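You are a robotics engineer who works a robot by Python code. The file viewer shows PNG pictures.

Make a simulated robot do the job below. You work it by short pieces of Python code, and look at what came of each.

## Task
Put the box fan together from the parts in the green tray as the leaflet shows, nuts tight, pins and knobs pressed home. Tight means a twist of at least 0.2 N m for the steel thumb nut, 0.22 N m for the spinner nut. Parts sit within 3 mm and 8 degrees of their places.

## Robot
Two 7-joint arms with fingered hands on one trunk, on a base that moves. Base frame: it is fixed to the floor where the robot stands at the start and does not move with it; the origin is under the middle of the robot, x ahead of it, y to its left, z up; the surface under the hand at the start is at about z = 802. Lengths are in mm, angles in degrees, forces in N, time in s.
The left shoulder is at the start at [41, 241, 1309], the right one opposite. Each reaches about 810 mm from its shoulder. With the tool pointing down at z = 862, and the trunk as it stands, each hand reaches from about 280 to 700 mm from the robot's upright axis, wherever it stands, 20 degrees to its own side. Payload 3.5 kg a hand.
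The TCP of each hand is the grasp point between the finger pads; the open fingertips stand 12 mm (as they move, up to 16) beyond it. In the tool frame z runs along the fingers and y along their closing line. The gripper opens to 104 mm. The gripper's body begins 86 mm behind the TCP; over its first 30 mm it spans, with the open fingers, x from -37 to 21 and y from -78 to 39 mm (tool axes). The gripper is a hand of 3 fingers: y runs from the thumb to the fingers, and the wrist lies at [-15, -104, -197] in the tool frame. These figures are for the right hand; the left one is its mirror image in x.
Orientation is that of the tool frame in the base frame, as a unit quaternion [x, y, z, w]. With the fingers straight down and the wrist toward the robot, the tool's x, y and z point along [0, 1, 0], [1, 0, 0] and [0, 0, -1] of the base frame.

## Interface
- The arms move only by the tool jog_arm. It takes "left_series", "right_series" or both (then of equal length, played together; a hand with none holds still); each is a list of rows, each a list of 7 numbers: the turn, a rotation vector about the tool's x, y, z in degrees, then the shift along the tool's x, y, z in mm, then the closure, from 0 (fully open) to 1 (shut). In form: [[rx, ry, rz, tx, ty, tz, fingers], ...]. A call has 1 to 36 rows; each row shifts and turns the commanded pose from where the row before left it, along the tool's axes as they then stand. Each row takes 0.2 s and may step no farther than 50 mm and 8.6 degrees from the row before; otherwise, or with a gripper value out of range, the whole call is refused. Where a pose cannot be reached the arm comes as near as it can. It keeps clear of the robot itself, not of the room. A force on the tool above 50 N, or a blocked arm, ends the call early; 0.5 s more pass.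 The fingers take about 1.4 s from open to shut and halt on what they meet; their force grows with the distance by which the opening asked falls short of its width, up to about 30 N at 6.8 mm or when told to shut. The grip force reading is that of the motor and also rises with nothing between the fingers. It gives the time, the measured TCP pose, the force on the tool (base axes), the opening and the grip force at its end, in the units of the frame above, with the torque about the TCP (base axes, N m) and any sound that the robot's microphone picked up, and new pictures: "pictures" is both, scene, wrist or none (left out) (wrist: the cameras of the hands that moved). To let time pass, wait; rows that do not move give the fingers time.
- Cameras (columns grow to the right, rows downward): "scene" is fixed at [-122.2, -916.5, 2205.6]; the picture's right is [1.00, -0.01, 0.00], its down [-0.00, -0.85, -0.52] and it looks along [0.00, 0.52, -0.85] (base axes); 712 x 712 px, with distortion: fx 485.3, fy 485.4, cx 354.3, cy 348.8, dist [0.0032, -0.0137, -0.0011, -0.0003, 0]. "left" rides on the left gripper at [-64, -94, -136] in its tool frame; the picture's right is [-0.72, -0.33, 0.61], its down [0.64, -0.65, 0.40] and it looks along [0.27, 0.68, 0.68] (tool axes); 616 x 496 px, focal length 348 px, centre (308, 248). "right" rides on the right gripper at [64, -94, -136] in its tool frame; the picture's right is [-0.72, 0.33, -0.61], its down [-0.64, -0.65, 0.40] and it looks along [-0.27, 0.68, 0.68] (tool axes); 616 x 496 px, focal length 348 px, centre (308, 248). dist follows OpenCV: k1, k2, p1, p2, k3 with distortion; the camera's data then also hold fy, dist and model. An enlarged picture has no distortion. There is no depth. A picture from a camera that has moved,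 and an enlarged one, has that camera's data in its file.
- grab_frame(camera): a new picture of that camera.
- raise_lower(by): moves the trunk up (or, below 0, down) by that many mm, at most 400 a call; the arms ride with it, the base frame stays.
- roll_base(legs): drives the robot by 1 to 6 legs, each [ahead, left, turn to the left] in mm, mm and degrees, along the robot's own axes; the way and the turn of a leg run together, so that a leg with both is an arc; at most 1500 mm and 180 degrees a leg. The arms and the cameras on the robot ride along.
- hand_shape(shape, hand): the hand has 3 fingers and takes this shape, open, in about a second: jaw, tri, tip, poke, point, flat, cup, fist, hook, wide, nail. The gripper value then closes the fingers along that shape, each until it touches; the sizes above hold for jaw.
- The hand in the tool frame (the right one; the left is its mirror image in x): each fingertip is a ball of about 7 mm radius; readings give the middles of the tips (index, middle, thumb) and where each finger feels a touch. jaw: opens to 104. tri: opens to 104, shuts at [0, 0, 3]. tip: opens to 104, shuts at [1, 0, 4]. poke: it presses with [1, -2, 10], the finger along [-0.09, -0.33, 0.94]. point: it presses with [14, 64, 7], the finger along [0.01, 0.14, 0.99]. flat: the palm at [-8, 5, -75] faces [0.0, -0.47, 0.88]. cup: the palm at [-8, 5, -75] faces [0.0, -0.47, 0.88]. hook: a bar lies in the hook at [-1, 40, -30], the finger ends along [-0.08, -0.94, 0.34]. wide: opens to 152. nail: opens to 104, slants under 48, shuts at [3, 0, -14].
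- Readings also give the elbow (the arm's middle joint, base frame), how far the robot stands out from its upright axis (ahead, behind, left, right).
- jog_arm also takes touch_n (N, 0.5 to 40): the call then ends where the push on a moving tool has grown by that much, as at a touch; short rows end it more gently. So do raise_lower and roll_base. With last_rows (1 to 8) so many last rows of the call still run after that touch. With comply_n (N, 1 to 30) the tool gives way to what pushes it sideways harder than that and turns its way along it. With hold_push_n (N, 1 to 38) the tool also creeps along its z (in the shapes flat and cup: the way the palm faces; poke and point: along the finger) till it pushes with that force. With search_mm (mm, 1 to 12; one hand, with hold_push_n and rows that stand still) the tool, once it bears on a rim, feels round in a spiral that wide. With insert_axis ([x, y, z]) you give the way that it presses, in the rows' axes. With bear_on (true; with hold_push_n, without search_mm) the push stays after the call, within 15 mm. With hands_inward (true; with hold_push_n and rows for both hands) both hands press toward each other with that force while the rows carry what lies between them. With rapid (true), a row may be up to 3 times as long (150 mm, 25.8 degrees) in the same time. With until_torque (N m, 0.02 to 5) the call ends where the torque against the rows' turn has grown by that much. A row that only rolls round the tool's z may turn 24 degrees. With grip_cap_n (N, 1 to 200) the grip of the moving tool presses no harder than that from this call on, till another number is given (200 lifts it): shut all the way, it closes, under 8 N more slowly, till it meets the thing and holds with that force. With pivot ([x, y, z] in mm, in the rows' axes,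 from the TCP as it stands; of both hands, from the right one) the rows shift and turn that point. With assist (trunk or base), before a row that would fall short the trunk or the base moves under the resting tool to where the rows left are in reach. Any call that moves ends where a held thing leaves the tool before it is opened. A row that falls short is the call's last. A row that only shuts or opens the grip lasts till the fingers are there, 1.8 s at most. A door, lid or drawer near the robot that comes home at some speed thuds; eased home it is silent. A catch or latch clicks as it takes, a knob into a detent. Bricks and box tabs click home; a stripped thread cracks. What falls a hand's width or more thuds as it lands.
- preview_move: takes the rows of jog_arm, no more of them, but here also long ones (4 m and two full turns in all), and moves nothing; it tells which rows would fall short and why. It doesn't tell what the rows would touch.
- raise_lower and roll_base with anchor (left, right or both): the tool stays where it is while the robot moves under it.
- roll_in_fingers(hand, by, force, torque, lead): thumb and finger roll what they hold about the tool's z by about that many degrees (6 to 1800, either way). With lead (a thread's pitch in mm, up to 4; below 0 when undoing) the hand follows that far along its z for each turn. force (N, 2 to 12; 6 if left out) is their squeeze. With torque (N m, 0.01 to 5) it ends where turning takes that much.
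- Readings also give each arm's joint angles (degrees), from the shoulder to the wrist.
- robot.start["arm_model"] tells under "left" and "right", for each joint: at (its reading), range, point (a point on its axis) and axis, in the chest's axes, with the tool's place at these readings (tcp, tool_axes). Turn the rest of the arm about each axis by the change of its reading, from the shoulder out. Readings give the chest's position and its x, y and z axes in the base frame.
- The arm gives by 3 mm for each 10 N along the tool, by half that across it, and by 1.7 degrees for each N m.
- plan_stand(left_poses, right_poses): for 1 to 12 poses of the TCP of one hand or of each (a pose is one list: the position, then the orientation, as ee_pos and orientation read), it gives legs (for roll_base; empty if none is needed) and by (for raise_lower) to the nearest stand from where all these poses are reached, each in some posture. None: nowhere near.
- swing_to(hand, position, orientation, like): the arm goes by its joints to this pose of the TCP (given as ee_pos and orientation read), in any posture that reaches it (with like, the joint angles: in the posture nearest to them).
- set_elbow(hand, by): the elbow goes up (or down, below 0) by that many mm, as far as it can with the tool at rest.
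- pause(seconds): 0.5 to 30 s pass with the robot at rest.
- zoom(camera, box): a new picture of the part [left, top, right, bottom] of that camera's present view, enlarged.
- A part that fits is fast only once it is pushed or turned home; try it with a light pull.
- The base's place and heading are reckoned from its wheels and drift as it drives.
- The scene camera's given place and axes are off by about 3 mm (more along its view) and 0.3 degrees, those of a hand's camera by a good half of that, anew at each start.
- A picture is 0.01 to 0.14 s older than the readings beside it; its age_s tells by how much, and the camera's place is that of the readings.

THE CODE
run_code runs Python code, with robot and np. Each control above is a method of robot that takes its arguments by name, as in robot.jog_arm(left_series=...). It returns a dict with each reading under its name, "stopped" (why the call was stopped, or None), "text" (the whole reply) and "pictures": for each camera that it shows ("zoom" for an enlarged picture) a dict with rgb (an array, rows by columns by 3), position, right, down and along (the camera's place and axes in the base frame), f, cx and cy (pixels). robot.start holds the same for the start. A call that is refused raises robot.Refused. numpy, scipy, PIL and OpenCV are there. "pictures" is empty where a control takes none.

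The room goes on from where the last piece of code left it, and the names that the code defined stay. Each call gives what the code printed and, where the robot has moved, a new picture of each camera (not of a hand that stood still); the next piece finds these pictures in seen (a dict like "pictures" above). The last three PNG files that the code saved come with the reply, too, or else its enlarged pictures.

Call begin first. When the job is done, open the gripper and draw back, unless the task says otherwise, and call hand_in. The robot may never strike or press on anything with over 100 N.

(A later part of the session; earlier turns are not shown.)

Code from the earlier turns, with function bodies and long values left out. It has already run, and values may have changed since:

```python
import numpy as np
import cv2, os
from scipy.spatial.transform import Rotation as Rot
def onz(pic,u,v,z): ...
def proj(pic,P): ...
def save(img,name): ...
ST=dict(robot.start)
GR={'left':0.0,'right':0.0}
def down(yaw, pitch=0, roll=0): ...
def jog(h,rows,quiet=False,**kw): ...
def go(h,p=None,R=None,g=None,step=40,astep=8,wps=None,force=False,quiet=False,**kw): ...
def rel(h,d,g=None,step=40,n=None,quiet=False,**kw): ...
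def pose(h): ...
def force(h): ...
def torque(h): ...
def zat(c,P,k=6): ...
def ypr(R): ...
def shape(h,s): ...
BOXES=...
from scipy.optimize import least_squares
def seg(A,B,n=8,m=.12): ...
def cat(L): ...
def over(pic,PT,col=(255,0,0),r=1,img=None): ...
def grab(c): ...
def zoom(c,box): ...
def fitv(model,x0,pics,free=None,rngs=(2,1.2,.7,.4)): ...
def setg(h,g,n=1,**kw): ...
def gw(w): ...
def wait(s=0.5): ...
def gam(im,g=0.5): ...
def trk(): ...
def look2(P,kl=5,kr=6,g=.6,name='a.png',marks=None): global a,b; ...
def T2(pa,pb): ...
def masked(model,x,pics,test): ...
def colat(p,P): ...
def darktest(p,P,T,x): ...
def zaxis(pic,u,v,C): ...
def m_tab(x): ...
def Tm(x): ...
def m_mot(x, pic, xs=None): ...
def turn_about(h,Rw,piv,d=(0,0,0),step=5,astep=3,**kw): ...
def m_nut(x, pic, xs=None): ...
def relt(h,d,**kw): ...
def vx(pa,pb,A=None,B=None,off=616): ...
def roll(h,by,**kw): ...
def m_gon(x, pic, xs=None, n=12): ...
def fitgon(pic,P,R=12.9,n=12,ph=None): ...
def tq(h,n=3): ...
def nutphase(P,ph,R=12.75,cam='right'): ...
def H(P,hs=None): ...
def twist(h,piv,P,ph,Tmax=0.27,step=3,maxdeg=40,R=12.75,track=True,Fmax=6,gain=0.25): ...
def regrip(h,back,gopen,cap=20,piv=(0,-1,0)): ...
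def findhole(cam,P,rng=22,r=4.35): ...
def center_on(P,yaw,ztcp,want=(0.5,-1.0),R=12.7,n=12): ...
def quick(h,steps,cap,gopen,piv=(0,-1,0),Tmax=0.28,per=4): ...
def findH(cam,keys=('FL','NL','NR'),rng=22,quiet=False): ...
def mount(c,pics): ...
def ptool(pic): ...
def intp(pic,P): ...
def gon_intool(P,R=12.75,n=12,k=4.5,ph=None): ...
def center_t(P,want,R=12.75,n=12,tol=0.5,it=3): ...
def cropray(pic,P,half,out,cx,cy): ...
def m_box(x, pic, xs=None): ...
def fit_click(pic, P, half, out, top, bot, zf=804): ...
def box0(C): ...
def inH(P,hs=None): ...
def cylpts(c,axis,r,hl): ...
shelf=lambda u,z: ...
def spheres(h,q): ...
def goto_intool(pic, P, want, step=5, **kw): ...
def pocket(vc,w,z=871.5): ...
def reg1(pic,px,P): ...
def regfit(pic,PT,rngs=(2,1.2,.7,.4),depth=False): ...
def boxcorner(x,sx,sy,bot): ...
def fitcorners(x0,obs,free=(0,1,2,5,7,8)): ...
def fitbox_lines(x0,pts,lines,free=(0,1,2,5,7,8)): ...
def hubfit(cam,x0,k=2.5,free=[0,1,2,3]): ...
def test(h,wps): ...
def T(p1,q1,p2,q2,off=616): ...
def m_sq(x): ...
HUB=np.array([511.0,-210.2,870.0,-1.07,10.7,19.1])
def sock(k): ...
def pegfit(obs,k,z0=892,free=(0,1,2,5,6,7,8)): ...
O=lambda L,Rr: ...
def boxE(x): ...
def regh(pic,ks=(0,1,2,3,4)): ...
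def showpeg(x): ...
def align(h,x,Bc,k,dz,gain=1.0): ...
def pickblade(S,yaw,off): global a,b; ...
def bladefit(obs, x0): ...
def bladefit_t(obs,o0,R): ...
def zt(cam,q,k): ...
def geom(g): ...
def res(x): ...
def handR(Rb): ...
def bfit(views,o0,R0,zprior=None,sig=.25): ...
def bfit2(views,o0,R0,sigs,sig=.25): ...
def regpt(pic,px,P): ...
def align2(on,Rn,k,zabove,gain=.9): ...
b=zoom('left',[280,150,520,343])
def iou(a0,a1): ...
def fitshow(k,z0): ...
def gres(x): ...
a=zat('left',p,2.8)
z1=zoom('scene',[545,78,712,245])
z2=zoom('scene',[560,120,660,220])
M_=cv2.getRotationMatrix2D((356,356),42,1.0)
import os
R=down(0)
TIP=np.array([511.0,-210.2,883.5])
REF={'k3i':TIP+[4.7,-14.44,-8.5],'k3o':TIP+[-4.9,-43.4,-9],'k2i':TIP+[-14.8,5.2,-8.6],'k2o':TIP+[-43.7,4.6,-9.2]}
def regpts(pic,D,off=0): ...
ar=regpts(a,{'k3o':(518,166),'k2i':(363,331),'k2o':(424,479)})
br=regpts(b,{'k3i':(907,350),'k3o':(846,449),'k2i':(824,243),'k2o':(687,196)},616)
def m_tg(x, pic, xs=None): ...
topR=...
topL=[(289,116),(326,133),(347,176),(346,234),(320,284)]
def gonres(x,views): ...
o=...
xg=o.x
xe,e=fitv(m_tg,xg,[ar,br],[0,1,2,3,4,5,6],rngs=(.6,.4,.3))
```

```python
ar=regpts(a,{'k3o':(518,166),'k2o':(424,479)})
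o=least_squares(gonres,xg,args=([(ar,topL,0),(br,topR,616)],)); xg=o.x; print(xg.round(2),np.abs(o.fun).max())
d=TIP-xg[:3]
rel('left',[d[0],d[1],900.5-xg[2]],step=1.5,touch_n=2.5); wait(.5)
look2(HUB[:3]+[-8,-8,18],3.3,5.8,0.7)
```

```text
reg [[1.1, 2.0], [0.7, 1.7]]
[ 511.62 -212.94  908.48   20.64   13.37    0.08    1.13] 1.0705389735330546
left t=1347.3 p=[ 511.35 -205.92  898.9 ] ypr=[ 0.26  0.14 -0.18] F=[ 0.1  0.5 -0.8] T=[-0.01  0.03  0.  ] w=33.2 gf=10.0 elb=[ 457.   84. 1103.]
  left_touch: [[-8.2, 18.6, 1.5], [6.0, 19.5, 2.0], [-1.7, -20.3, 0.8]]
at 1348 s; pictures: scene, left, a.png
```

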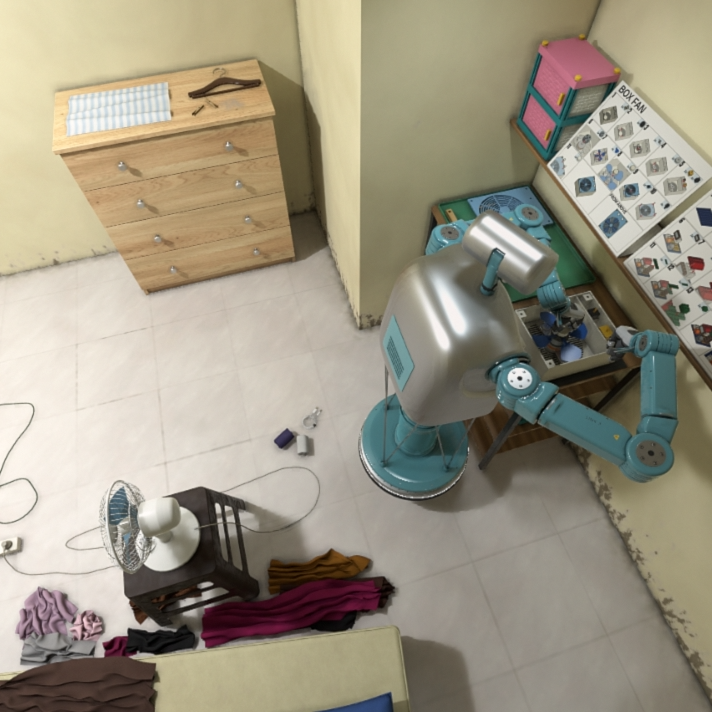

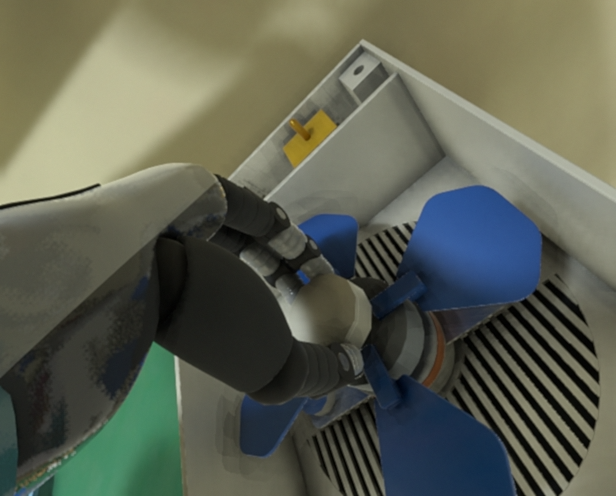

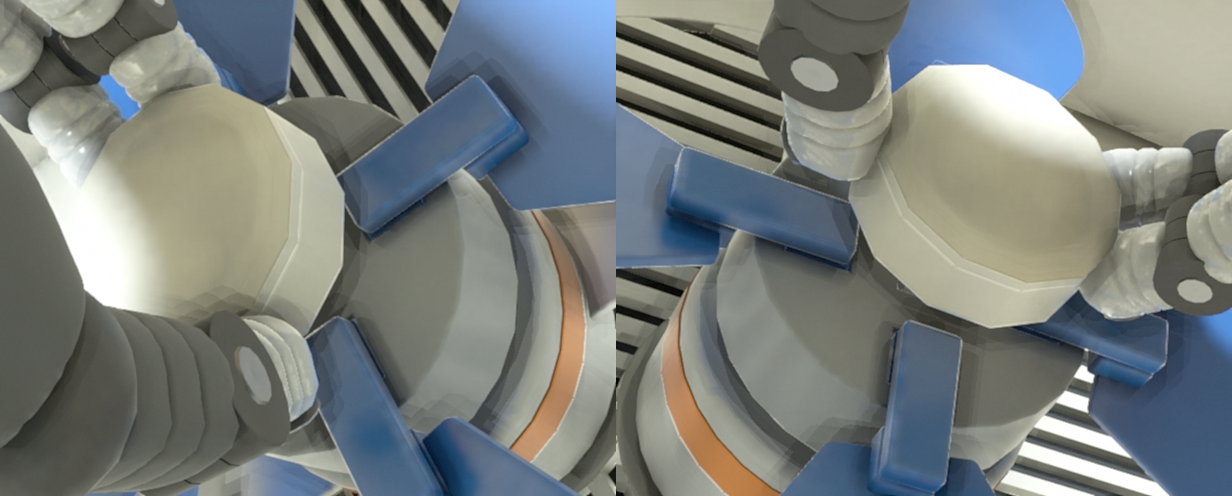

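```python
ar=regpts(a,{'k3i':(338,177),'k3o':(513,122)}); br=regpts(b,{'k3i':(962,339),'k3o':(886,485),'k2i':(852,203),'k2o':(683,147)},616)
topL=[(216,83),(264,104),(291,161),(289,235),(256,296)]
topR=[(930,64),(989,65),(1053,96),(1100,148),(1120,206),(1113,253),(1078,279),(1022,283),(958,261),(904,214),(877,155),(888,98)]
o=least_squares(gonres,np.r_[511,-210,900,xg[3:]],args=([(ar,topL,0),(br,topR,616)],)); xg=o.x; print(xg.round(2),np.abs(o.fun).max())
save(np.hstack([over(p_,m_tg(xg,p_),img=gam(p_['rgb'],.7),r=.8) for p_ in(ar,br)]),'a.png')
```

```text
reg [[1.9, 0.4], [0.8, 1.4]]
reg [[-0.4, 0.5], [-0.5, -2.6], [-2.0, 0.7], [-0.4, 0.8]]
[ 511.73 -208.96  901.59   20.83   12.89   -0.42    1.38] 1.40938987728038
at 1348 s; pictures: a.png
```

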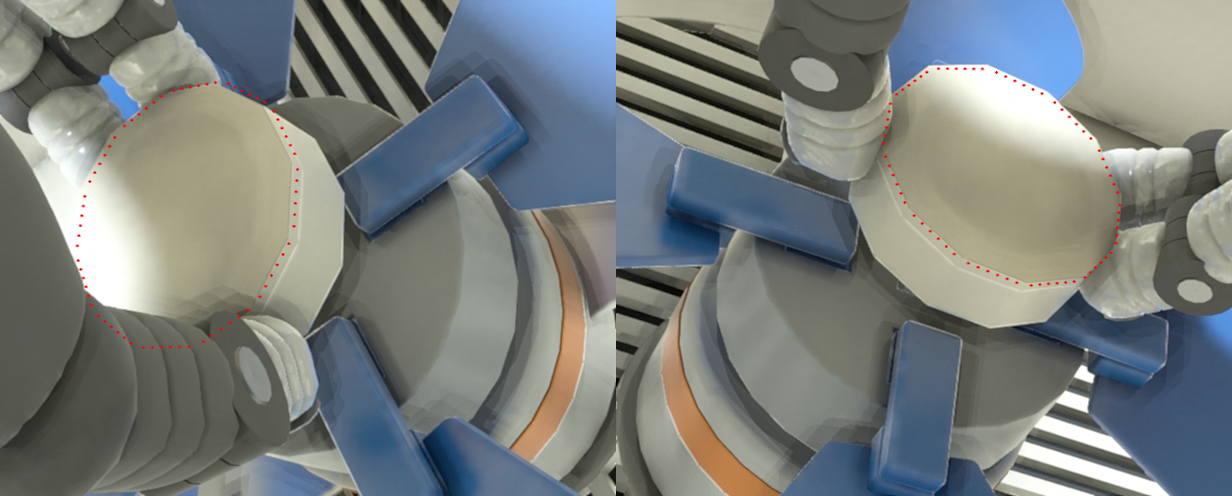

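```python
br=regpts(b,{'k3i':(962,339),'k2o':(683,147)},616)
o=least_squares(gonres,np.r_[511,-210,900,xg[3:]],args=([(ar,topL,0),(br,topR,616)],)); xg=o.x; print(xg.round(2),np.abs(o.fun).max())
o2=least_squares(lambda y:gonres(np.r_[y[:3],20.85,y[3:]],[(br,topR,616)]),np.r_[xg[:3],xg[4:]]); print('right only',o2.x.round(2))
d=TIP-xg[:3]+np.array([0.3,0,0])
rel('left',[d[0],d[1],-1],step=1,quiet=True); wait(.5)
rel('left',[0,0,-12],step=.8,touch_n=2.5); wait(.5); print(force('left'))
look2(HUB[:3]+[-8,-8,15],3.3,5.8,0.7)
```

```text
reg [[-0.4, 0.5], [-0.4, 0.8]]
[ 511.69 -208.97  900.85   20.89   13.06   -1.08    1.77] 1.5799974564721775
right only [ 510.23 -212.12  904.03   12.13    0.2     0.62]
left t=1351.5 p=[ 510.92 -209.23  891.9 ] ypr=[ 0.26  0.3  -0.21] F=[-0.3 -0.5  1.3] T=[-0.02 -0.09 -0.01] w=33.3 gf=10.3 elb=[ 454.   84. 1102.]
  STOPPED: stopped in row 11 (left hand): the force on the tool changed by as much as was asked; the commanded pose now lies on the row's line, as far along as the tool got
  left_touch: [[-6.6, 18.2, 3.1], [6.4, 18.2, 3.0], [-0.5, -20.7, -0.3]]
  stopped in row 11 (left hand): the force on the tool changed by as much as was asked; the commanded pose now lies on the row's line, as far along as the tool got
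[-1.02 -1.37 -0.6 ]
at 1352 s; pictures: scene, left, a.png
```

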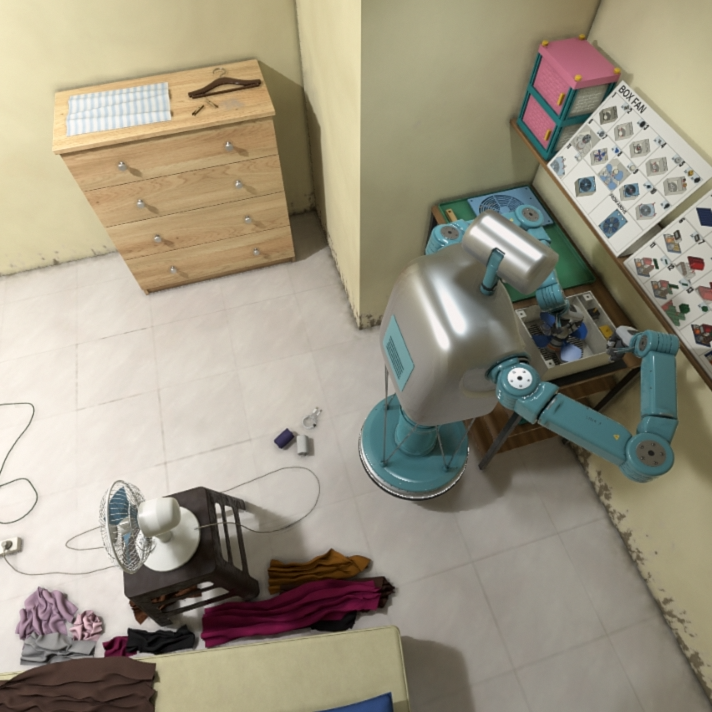

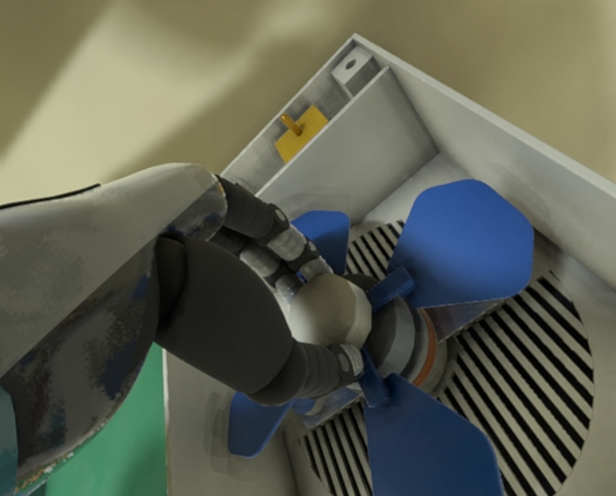

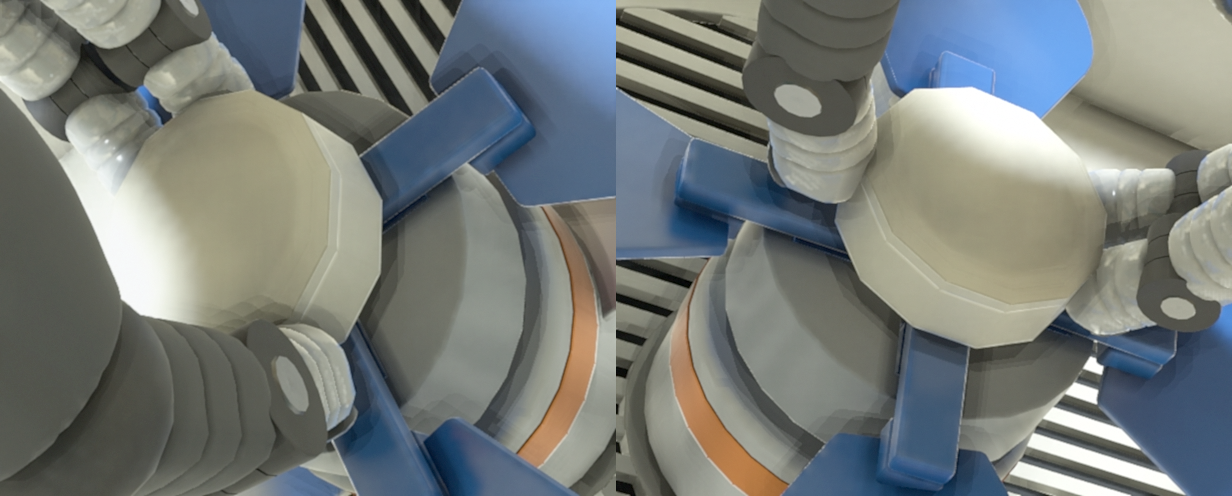

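```python
def twist(n,per=8,piv=(0,0,0),lead=1.0,**kw):
    r=jog('left',[[0,0,per,0,0,lead*per/360,GR['left']]]*n,quiet=True,pivot=[float(v) for v in piv],**kw)
    p,R=pose('left'); print(f"yaw {ypr(R)[0]:.1f} p {p.round(1)} Tz {torque('left')[2]:.3f} F {force('left').round(1)} w {ST['left_grip_width']} gf {ST['left_grip_force']}",r['stopped'],ST.get('left_touch')); return r
jog('left',[[0,0,0,0,0,0,1.0]]*4,hold_push_n=3)
for k in range(3):
    r=twist(5,per=8,piv=(0,0,0),lead=0,hold_push_n=3)
    if r['stopped'] or abs(torque('left')[2])>.12: break
wait(.5)
look2(HUB[:3]+[0,0,18],3.3,5.8,0.7)
```

```text
left t=1352.9 p=[ 510.87 -208.7   891.6 ] ypr=[ 0.26  0.28 -0.37] F=[-1.3 -2.5  3.2] T=[-0.02 -0.09  0.01] w=33.1 gf=10.4 elb=[ 459.   83. 1101.]
  left_mean force: [-0.2, -1.95, 2.5]
  left_touch: [[-6.9, 19.0, 4.2], [6.2, 18.5, 2.4], [-1.0, -21.0, 0.2]]
  right_mean force: [0.1, -0.27, -0.27]
yaw -39.9 p [ 511.9 -208.8  891.5] Tz 0.050 F [ 2.  -1.5  3. ] w 32.6 gf 10.0 None [[-7.1, 19.6, 4.1], [5.2, 18.6, 3.2], [-0.4, -19.5, 0.1]]
yaw -79.8 p [ 512.  -209.1  891.3] Tz 0.060 F [ 2.3 -3.3  1.4] w 32.5 gf 9.9 None [[-7.7, 19.2, 3.5], [6.0, 20.2, 4.0], [1.2, -18.7, -0.3]]
yaw -119.9 p [ 511.9 -209.7  891.1] Tz 0.030 F [ 1.9 -2.5  1.9] w 33.3 gf 10.1 None [[-7.8, 19.2, 4.5], [6.7, 18.6, 3.0], [1.3, -18.7, 1.3]]
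at 1358 s; pictures: scene, left, a.png
```

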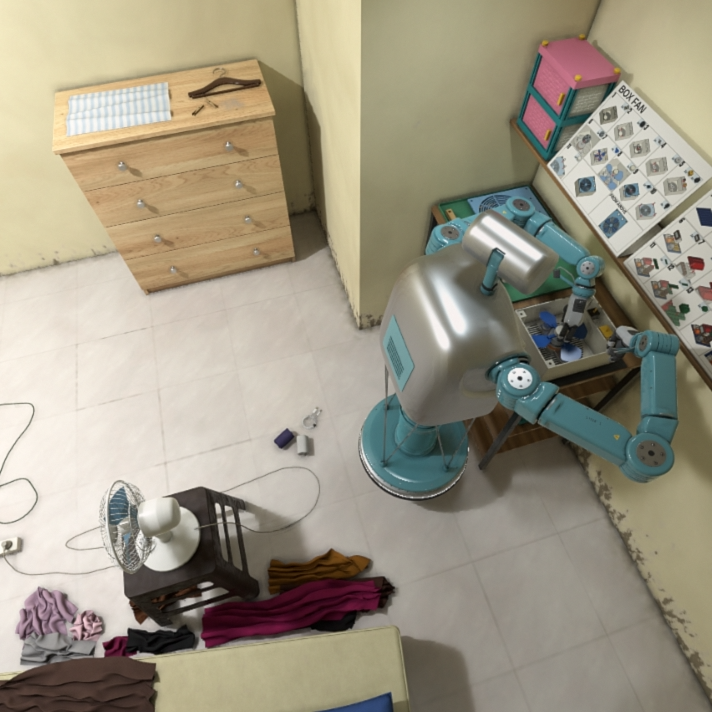

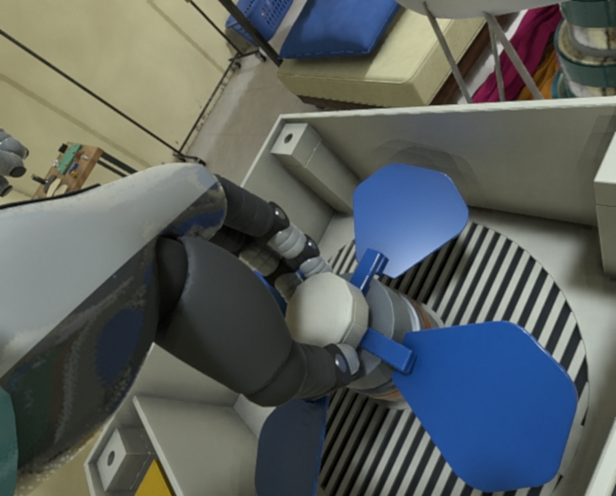

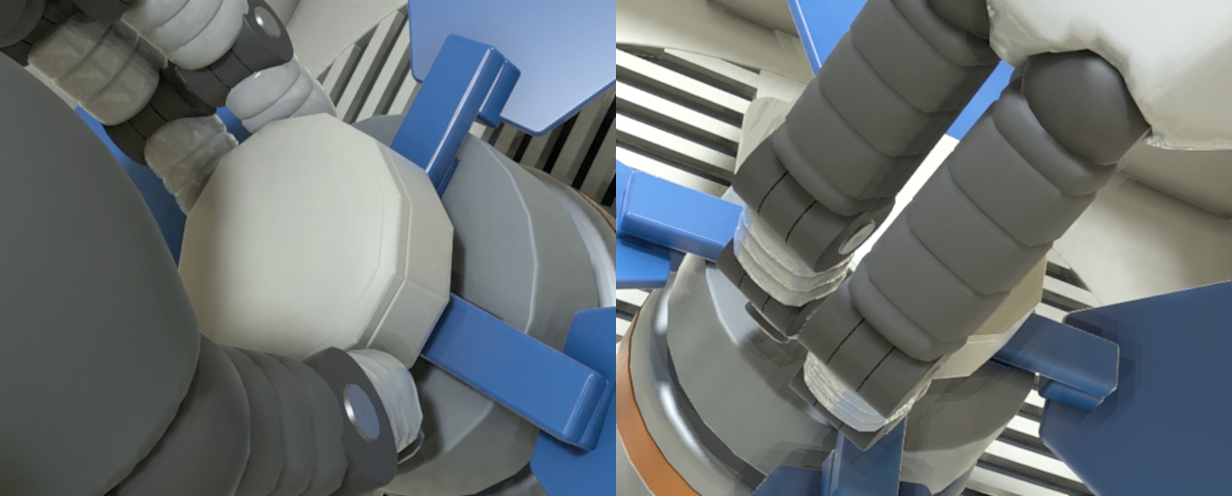

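```python
CEN=np.array([511.5,-209.6])
def back(yaw,z):
    setg('left',0.5); 
    p,R=pose('left'); y0=ypr(R)[0]; n=int(np.ceil(abs(yaw-y0)/20))
    jog('left',[[0,0,-(yaw-y0)/n,0,0,0,GR['left']]]*n,quiet=True)
    go('left',(CEN[0],CEN[1],z),down(yaw),step=3,quiet=True); wait(.5)
def nutR(z0,ph=None):
    pic=zat('right',np.r_[CEN,z0],7); best=None
    for p0 in(0,7.5,15,22.5):
        for dv in(-2,0,2):
            y,e=fitv(m_gon,[CEN[0]-1,CEN[1]+dv,z0,20.95,p0],[pic],[0,1,4],rngs=(1.2,.6,.4,.3))
            if best is None or e<best[1]: best=(y,e)
    return pic,best[0],best[1]
back(30,891.5)
e,x,r=gon_intool(np.r_[CEN,892.5],20.95,k=2.8); print('in tool',e,x,r)
look2(HUB[:3]+[0,0,18],3.3,5.8,0.7)
```

```text
w 50.9 gf 0.1 tips [[-8.9, 32.9, 4.4], [8.2, 32.5, 3.3], [-0.8, -34.7, 2.6]] {'left_mean force': [0.47, -0.42, 0.34], 'right_mean force': [0.22, -0.09, 0.01]}
in tool [ 1.1   0.41 -0.1 ] [ 513.06 -208.19  892.5    20.74   13.2 ] 0.09637517416823557
at 1363 s; pictures: scene, left, a.png
```

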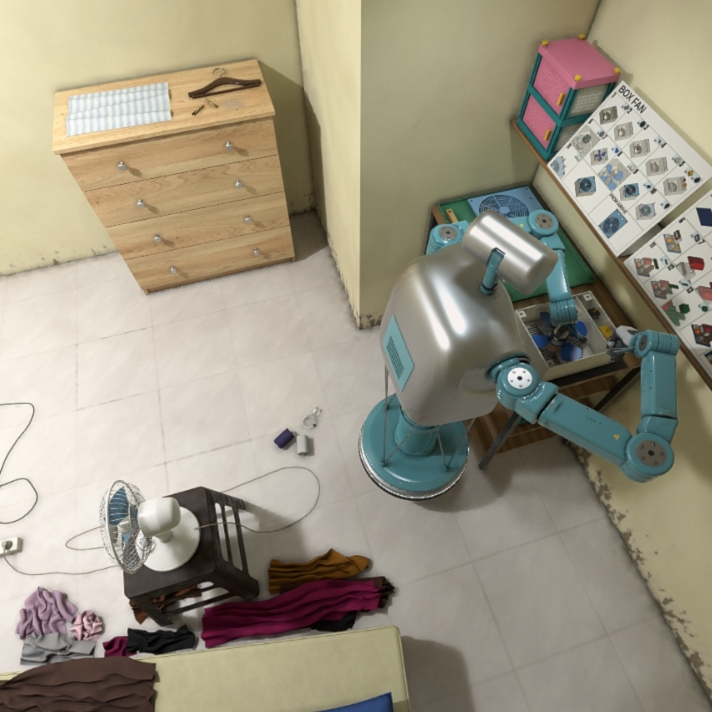

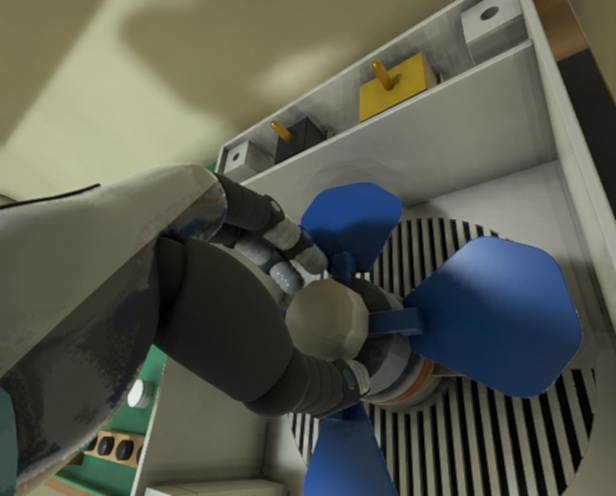

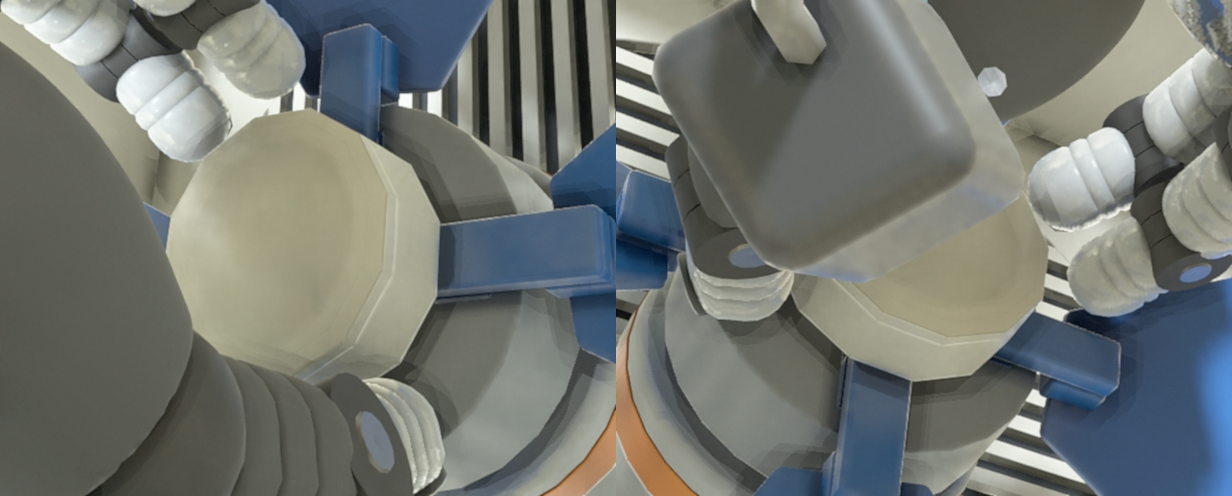

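```python
def stroke(z,cap=8,Tstop=.12):
    setg('left',1.0,grip_cap_n=cap); wait(.5)
    for k in range(3):
        r=twist(5,per=10,piv=(0,0,0),lead=0,hold_push_n=2.5,)
        if r['stopped'] or abs(torque('left')[2])>Tstop: return False
    return True
tot=120; z=891.5; refs=[]
for i in range(3):
    ok=stroke(z); 
    if not ok: break
    tot+=150; z=max(888.8,pose('left')[0][2]-.2)
    back(30,z)
print(tot,z)
look2(HUB[:3]+[0,0,18],3.3,5.8,0.7)
```

```text
w 34.3 gf 5.2 tips [[-8.5, 20.1, 3.9], [9.5, 21.2, 5.0], [-0.5, -28.8, 2.9]] {'left_mean force': [0.1, 0.06, 0.2], 'left_touch': [[-6.7, 16.3, 3.6], [7.2, 15.8, 3.3], [1.9, -22.2, 3.5]], 'right_mean force': [0.02, 0.09, 0.01]}
yaw -20.6 p [ 511.9 -210.6  890.3] Tz 0.080 F [ 0.3 -2.4  1.1] w 32.1 gf 8.1 None [[-7.4, 16.1, 4.1], [6.8, 15.7, 4.3], [0.9, -23.3, 3.1]]
yaw -70.4 p [ 510.  -211.7  890.1] Tz 0.030 F [-2.5 -4.3  1.5] w 34.0 gf 7.9 None [[-6.8, 18.0, 3.8], [7.2, 17.1, 3.7], [0.7, -21.7, 2.3]]
yaw -120.1 p [ 507.9 -210.1  890.5] Tz 0.030 F [-4.7 -2.1  2. ] w 33.4 gf 8.4 None [[-6.1, 16.8, 4.3], [7.5, 16.9, 4.6], [0.8, -22.8, 3.4]]
w 51.5 gf 0.1 tips [[-7.4, 33.2, 4.3], [8.6, 33.1, 3.8], [0.2, -34.3, 2.3]] {'left_mean force': [-0.71, -0.24, 0.07], 'right_mean force': [-0.02, 0.18, 0.09]}
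w 15.1 gf 8.0 tips [[-9.0, 0.9, 3.9], [7.5, 38.8, 4.1], [-0.2, -6.2, 1.5]] {'left_mean force': [2.43, 0.23, -0.34], 'left_touch': [None, [10.1, 33.0, 4.3], [-0.7, -0.9, 1.7]], 'right_mean force': [-0.1, 0.07, -0.16]}
left t=1381.2 p=[ 505.62 -209.59  888.  ] ypr=[ 0.1  -0.78  0.27] F=[-1.1 -3.5  0.6] T=[-0.01  0.03  0.01] w=9.1 gf=7.9 elb=[ 460.   71. 1160.]
  STOPPED: stopped in row 5 (left hand): the held thing left the tool; the commanded pose is now the measured one
  stopped in row 5 (left hand): the held thing left the tool; the commanded pose is now the measured one
yaw 0.1 p [ 505.6 -209.6  888. ] Tz 0.010 F [-1.1 -3.5  0.6] w 9.1 gf 7.9 stopped in row 5 (left hand): the held thing left the tool; the commanded pose is now the measured one [None, [9.5, 32.9, 4.8], [-1.0, -1.3, 1.7]]
270 890.3000000000002
at 1381 s; pictures: scene, left, a.png
```

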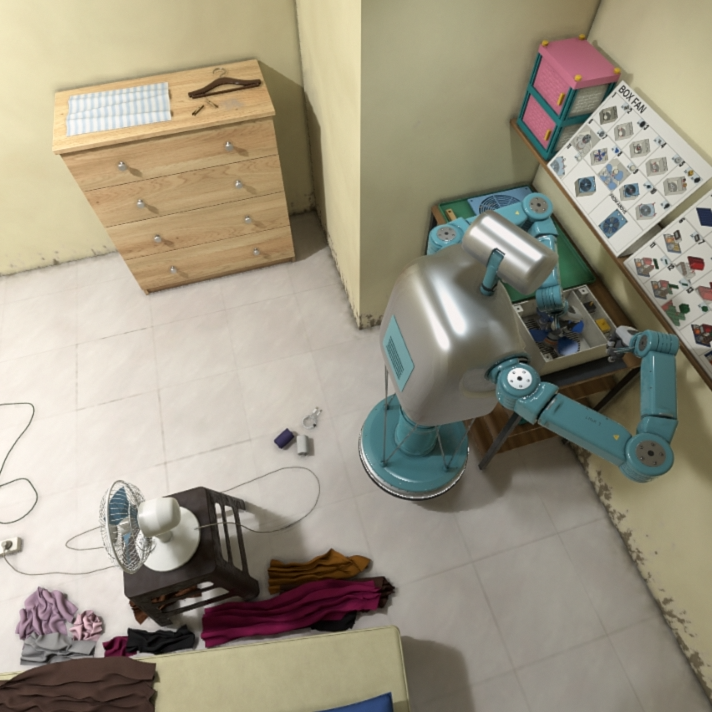

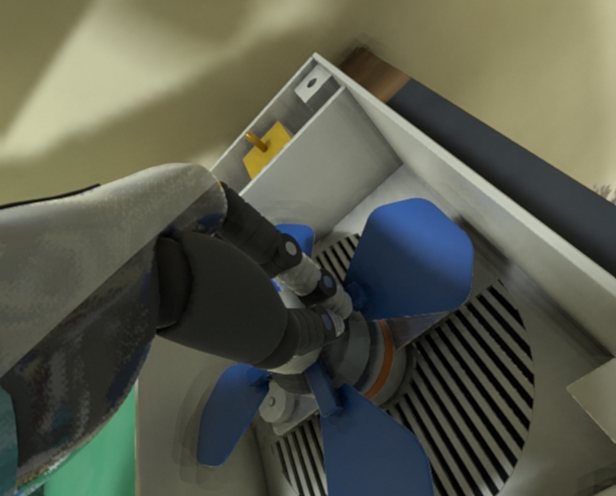

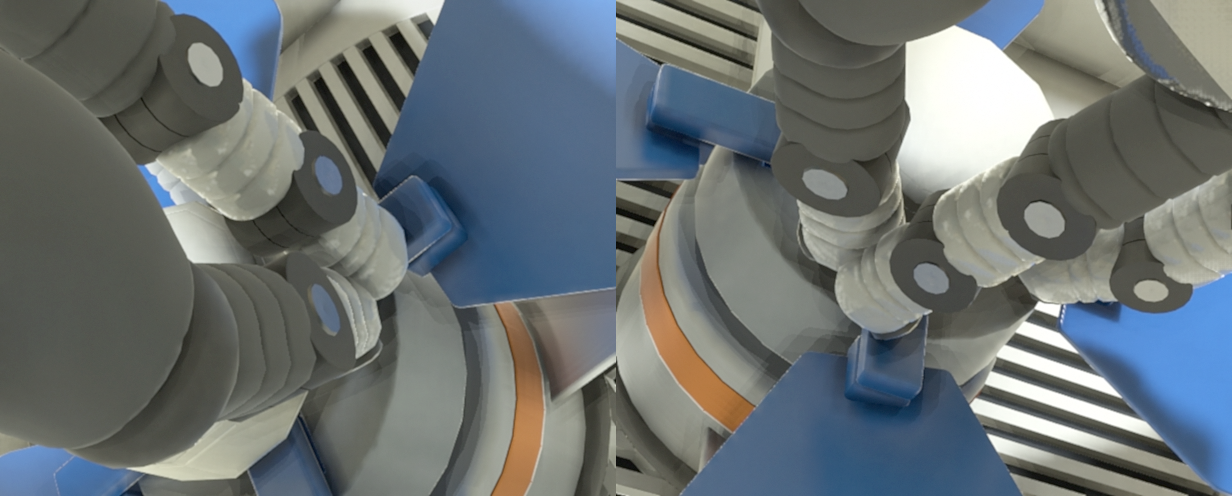

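```python
setg('left',1.0,grip_cap_n=1); wait(.5)
rel('left',[0,0,25],step=3,touch_n=6); setg('left',0.4,grip_cap_n=8)
rel('left',[0,20,25],step=10,quiet=True); wait(.5)
hr=findH('right',rng=32)
g2=grab('right'); g1=grab('left'); save(np.hstack([gam(g1['rgb'],.7),gam(g2['rgb'],.7)]),'a.png'); print(ST['left_joint angles'], ST['chest position'])
```

```text
w 9.4 gf 2.7 tips [[-9.2, 1.1, 4.2], [7.9, 27.4, 4.6], [-1.2, -7.7, 2.2]] {'left_mean force': [1.04, -0.79, 0.11], 'left_touch': [None, [12.2, 23.1, 4.0], None], 'right_mean force': [0.24, -0.16, 0.15]}
left t=1384.7 p=[ 506.53 -207.87  904.8 ] ypr=[ 0.26 -0.69  0.34] F=[ 0.2  0.1 -0.6] T=[0.03 0.   0.  ] w=7.8 gf=1.0 elb=[ 457.   70. 1168.]
  STOPPED: stopped in row 8 (left hand): the held thing left the tool; the commanded pose is now the measured one
  stopped in row 8 (left hand): the held thing left the tool; the commanded pose is now the measured one
w 61.3 gf 0.1 tips [[-8.5, 38.0, 4.0], [7.8, 37.6, 4.0], [0.5, -39.5, 3.6]] {'left_mean force': [0.22, -0.06, -0.04], 'right_mean force': [0.09, 0.12, -0.12]}
right FL [657.4  -89.24 896.7 ] 0.96 0.1
right NL [413.26 -93.19 896.7 ] 0.97 0.08
right NR [ 415.93 -287.    896.7 ] 0.94 0.05
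right [ 511.9  -188.81    0.83] 0.92
[108.3, 17.8, -101.3, 124.6, 57.0, -90.6, 110.3] [189.4, -160.1, 1152.2]
at 1388 s; pictures: scene, left, a.png
```

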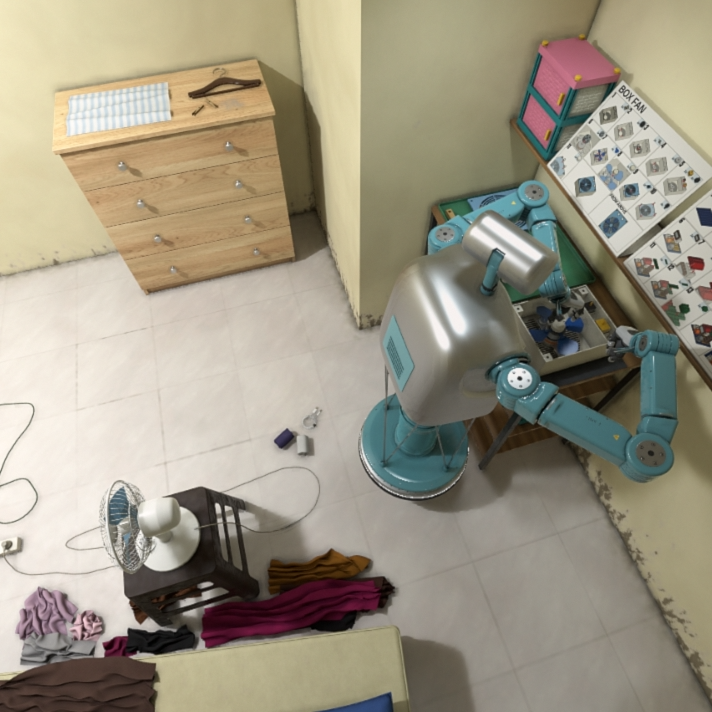

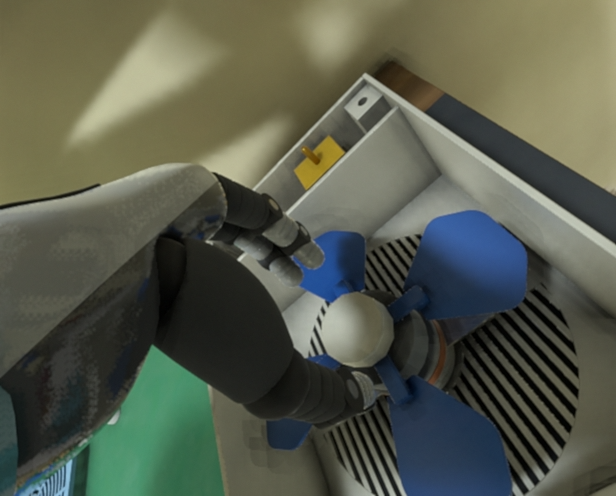

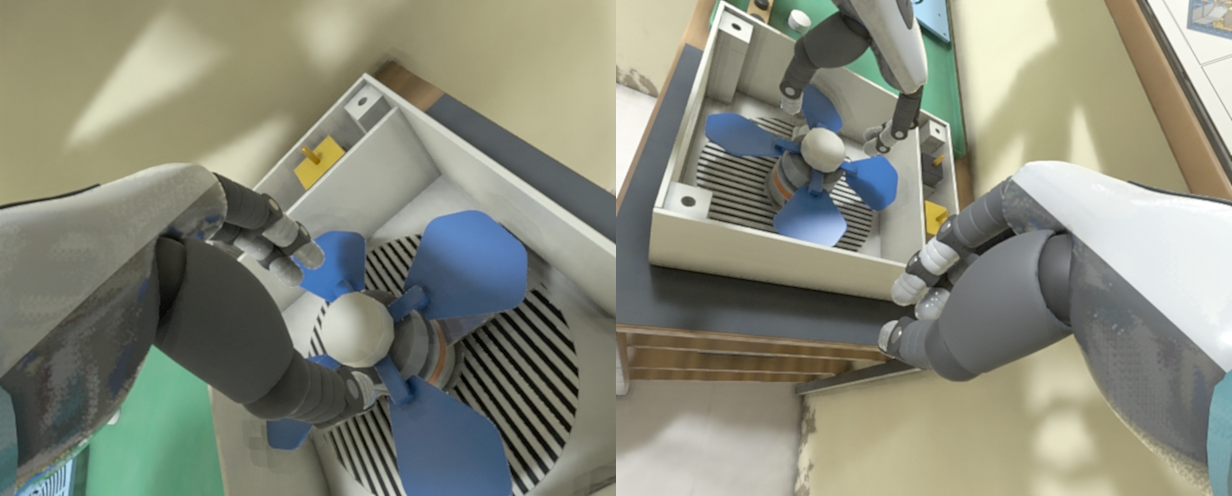

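```python
HS=hr+np.array([0.8,2.3,0]); print(HS)
BOXES['housing']=([394,-305,800],[688,-69,900])
C0=H([0,0,892]); 
look2(C0-[0,0,6],3.5,6,0.7)
best=None
for p0 in(0,7.5,15,22.5):
    y,e=fitv(m_tg,np.r_[C0,20.95,p0,0,0],[a],[0,1,4],rngs=(3,2,1,.6,.4))
    if best is None or e<best[1]: best=(y,e)
print(best)
```

```text
[ 512.7  -186.51    0.83]
(array([ 513.8 , -183.49,  892.  ,   20.95,   -2.11,    0.  ,    0.  ]), 0.14345279990658827)
at 1388 s; pictures: a.png
```

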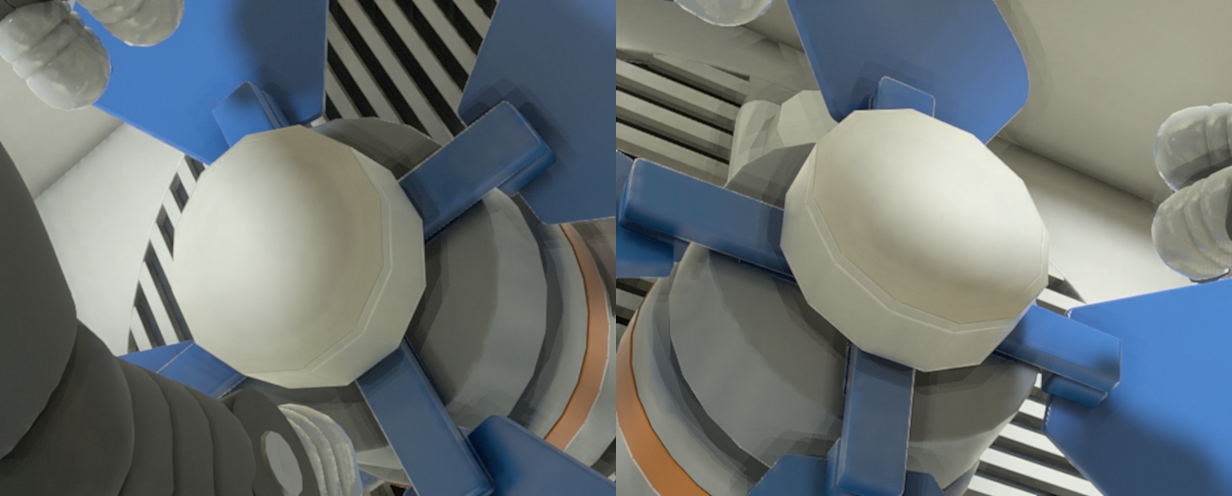

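```python
topR=[(857,109),(919,110),(981,138),(1026,186),(1048,241),(1040,291),(1004,319),(949,322),(887,296),(835,248),(812,194),(818,143)]
topL=[(302,125),(350,148),(380,197),(382,262),(357,324),(304,365),(243,374),(195,345),(173,288),(173,229),(199,171),(246,134)]
o=min((least_squares(gonres,np.r_[C0,20.9,ph,0,0],args=([(a,topL,0),(b,topR,616)],)) for ph in(0,8,15,23)),key=lambda o:o.cost); xg=o.x; print(xg.round(2),np.abs(o.fun).max())
T2((250,82),(1118,385)); T2((213,113),(1121,345))
shape('left','tip'); setg('left',0.48)
CEN=xg[:2]+np.array([0.5,0.5])
go('left',(CEN[0],CEN[1],912),down(-20),step=8,quiet=True); wait(.5)
e,x,r=gon_intool(xg[:3],20.95,k=3); print(e,x,r)
```

```text
[ 512.35 -184.64  892.82   20.84   14.76    0.77    0.13] 2.0791834160098683
[ 556.12 -188.32  873.16] [0.76, 0.76]
[ 557.15 -177.56  871.54] [0.83, 0.83]
left t=1388.5 p=[ 505.18 -188.24  930.4 ] ypr=[ 0.26 -0.69  0.34] F=[-0.6 -0.2  0.4] T=[-0.02 -0.03 -0.01] w=98.5 gf=0.1 elb=[ 455.   95. 1184.]
[[-0.9, 59.6, 2.0], [9.0, -4.0, -44.5], [-0.3, -58.2, 2.2]]
w 52.7 gf 0.1 tips [[0.6, 32.6, 4.1], [8.9, -4.2, -47.7], [0.1, -34.0, 3.2]] {'left_mean force': [-0.04, -0.25, -0.04], 'right_mean force': [-0.13, 0.03, 0.04]}
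[-1.63 -1.11 17.59] [ 513.09 -184.13  892.82   21.17   15.85] 0.02434141113275333
at 1392 s; pictures: scene, left, 2493_zoom.png
```

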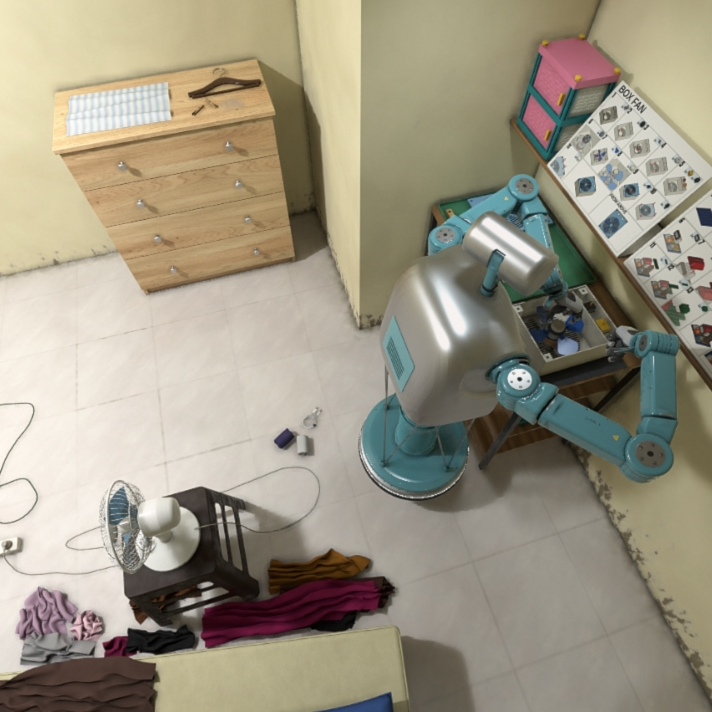

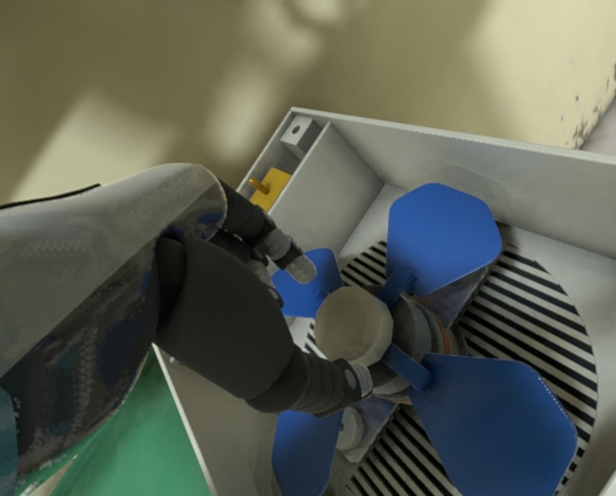

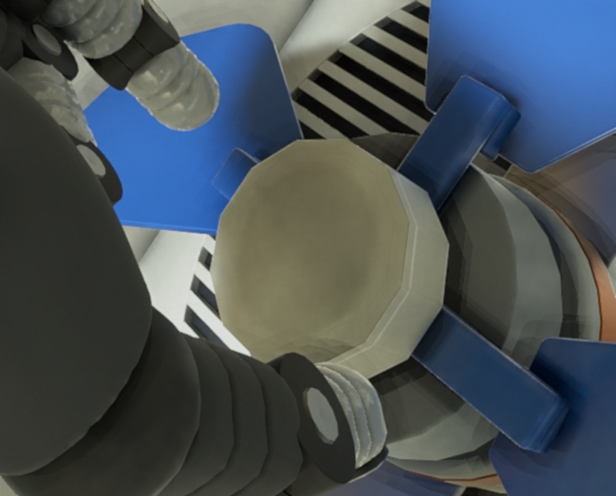

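```python
relt('left',[e[0],e[1]+0.7,8],step=4,quiet=True); wait(.5)
relt('left',[0,0,10],step=2,touch_n=3,quiet=True); wait(.5)
def cent(want,z=892.5,it=3,tol=.6):
    P=np.r_[CEN,z]
    for k in range(it):
        e,x,r=gon_intool(P,20.95,k=3); print('in tool',e,'phase',round(x[4]%30,1),round(r,3)); d=e-np.array(want)
        if r>.12 or np.abs(d).max()>5: print('doubtful'); break
        if np.linalg.norm(d[:2])<tol and abs(d[2])<1: break
        relt('left',d*np.array([.8,.8,.6]),step=1,quiet=True); wait(.5)
    return x
x=cent([0,-0.7,-1.2]); print(pose('left')[0])
r=roll('left',360,force=6,torque=.12,lead=1.0); print(r['text'][-400:])
wait(.5); look2(np.r_[CEN,888],3.3,6,0.7)
```

```text
in tool [ 0.33 -0.31  0.31] phase 16.6 0.074
in tool [-0.29 -2.22 -1.83] phase 18.5 0.087
in tool [ 0.29 -0.01  0.16] phase 15.5 0.087
[ 512.52 -185.14  893.9 ]
left t=1424.9 p=[ 512.76 -184.69  893.5 ] ypr=[-20.13   0.25  -0.07] F=[-0.1  0.5  0.6] T=[-0.02 -0.   -0.02] w=44.8 gf=0.1 elb=[ 446.  136. 1161.]
  left_mean force: [-0.01, -0.32, 0.22]
  right_mean force: [-0.04, -0.02, -0.04]
  fingers rolled: 360.0
  strokes: 12
[[-0.5, 30.6, 4.3], [7.7, -4.0, -48.5], [-0.6, -30.4, 3.2]]
 angles: [111.6, 60.4, -87.4, 120.2, 101.3, -63.8, -0.5]
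right_elbow: [504.7, -582.5, 1177.9]
trunk travel left (down, up): [-245.0, 509.0]
robot x, y, heading: [127.9, -180.6, 15.2]
stands out: [490.0, 240.0, 409.0, 552.0]
chest position: [190.2, -159.6, 1148.3]
chest axes: [[0.9494, 0.2582, -0.179], [-0.2624, 0.965, 0.0], [0.1727, 0.047, 0.9838]]
stops so far: 1
fingers rolled: 360.0
strokes: 12
at 1425 s; pictures: scene, left, a.png
```

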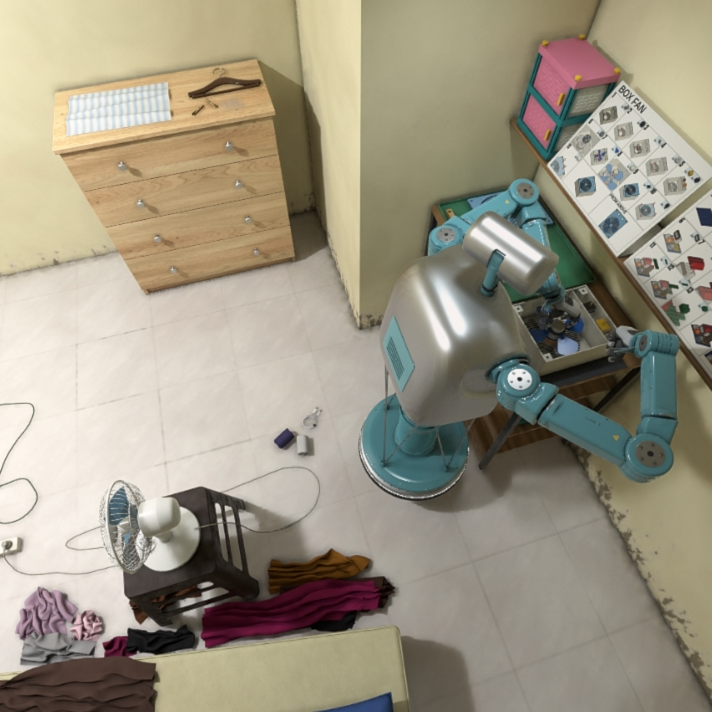

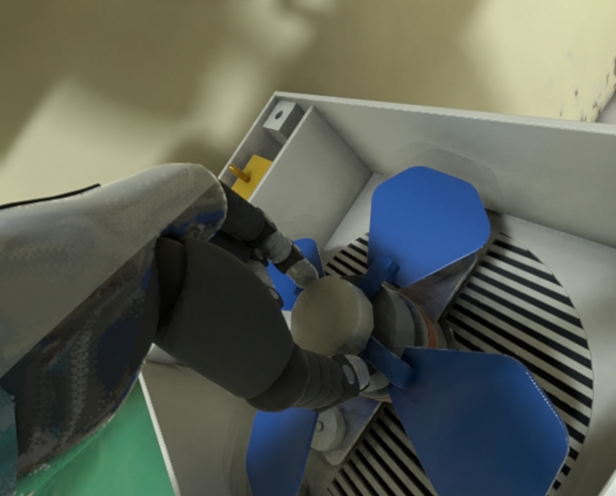

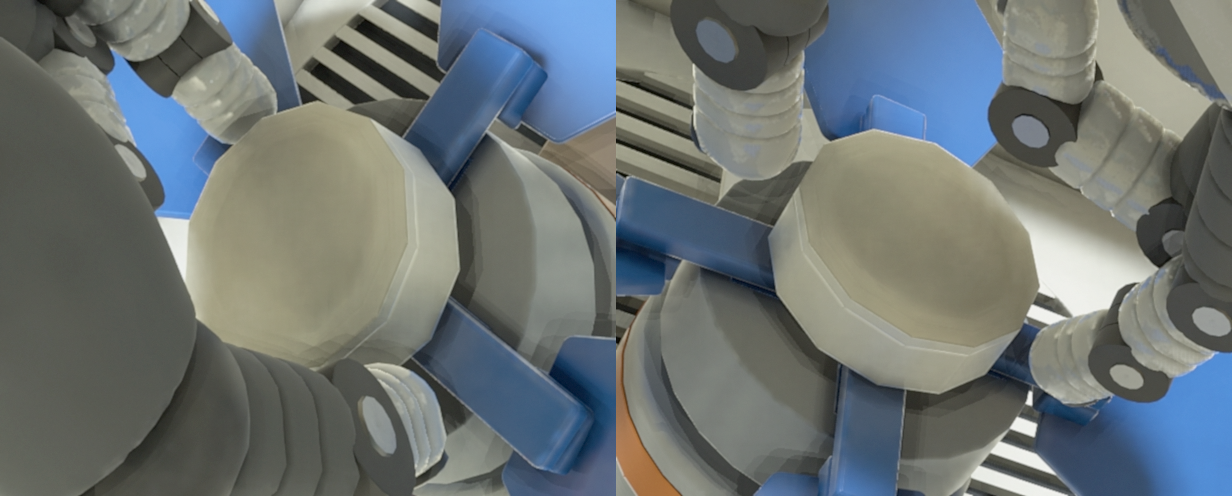

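```python
relt('left',[0,0,2.0],step=1,quiet=True); wait(.5)
r=roll('left',720,force=6,torque=.12,lead=1.0)
wait(.5); look2(np.r_[CEN,888],3.3,6,0.7)
```

```text
left t=1462.9 p=[ 513.85 -185.21  888.  ] ypr=[-19.97  -0.08  -0.08] F=[-0.4 -0.4 -0.6] T=[0.01 0.02 0.04] w=37.3 gf=0.1 elb=[ 448.  133. 1159.]
  STOPPED: the twist at the wrist rose to the torque asked for
  left_mean force: [0.61, 0.23, -0.1]
  right_mean force: [0.18, -0.03, 0.05]
  fingers rolled: 597.0
  strokes: 17
[[-9.3, 26.9, 3.7], [9.2, -2.4, -51.6], [9.9, -28.2, 2.8]]
at 1464 s; pictures: scene, left, a.png
```

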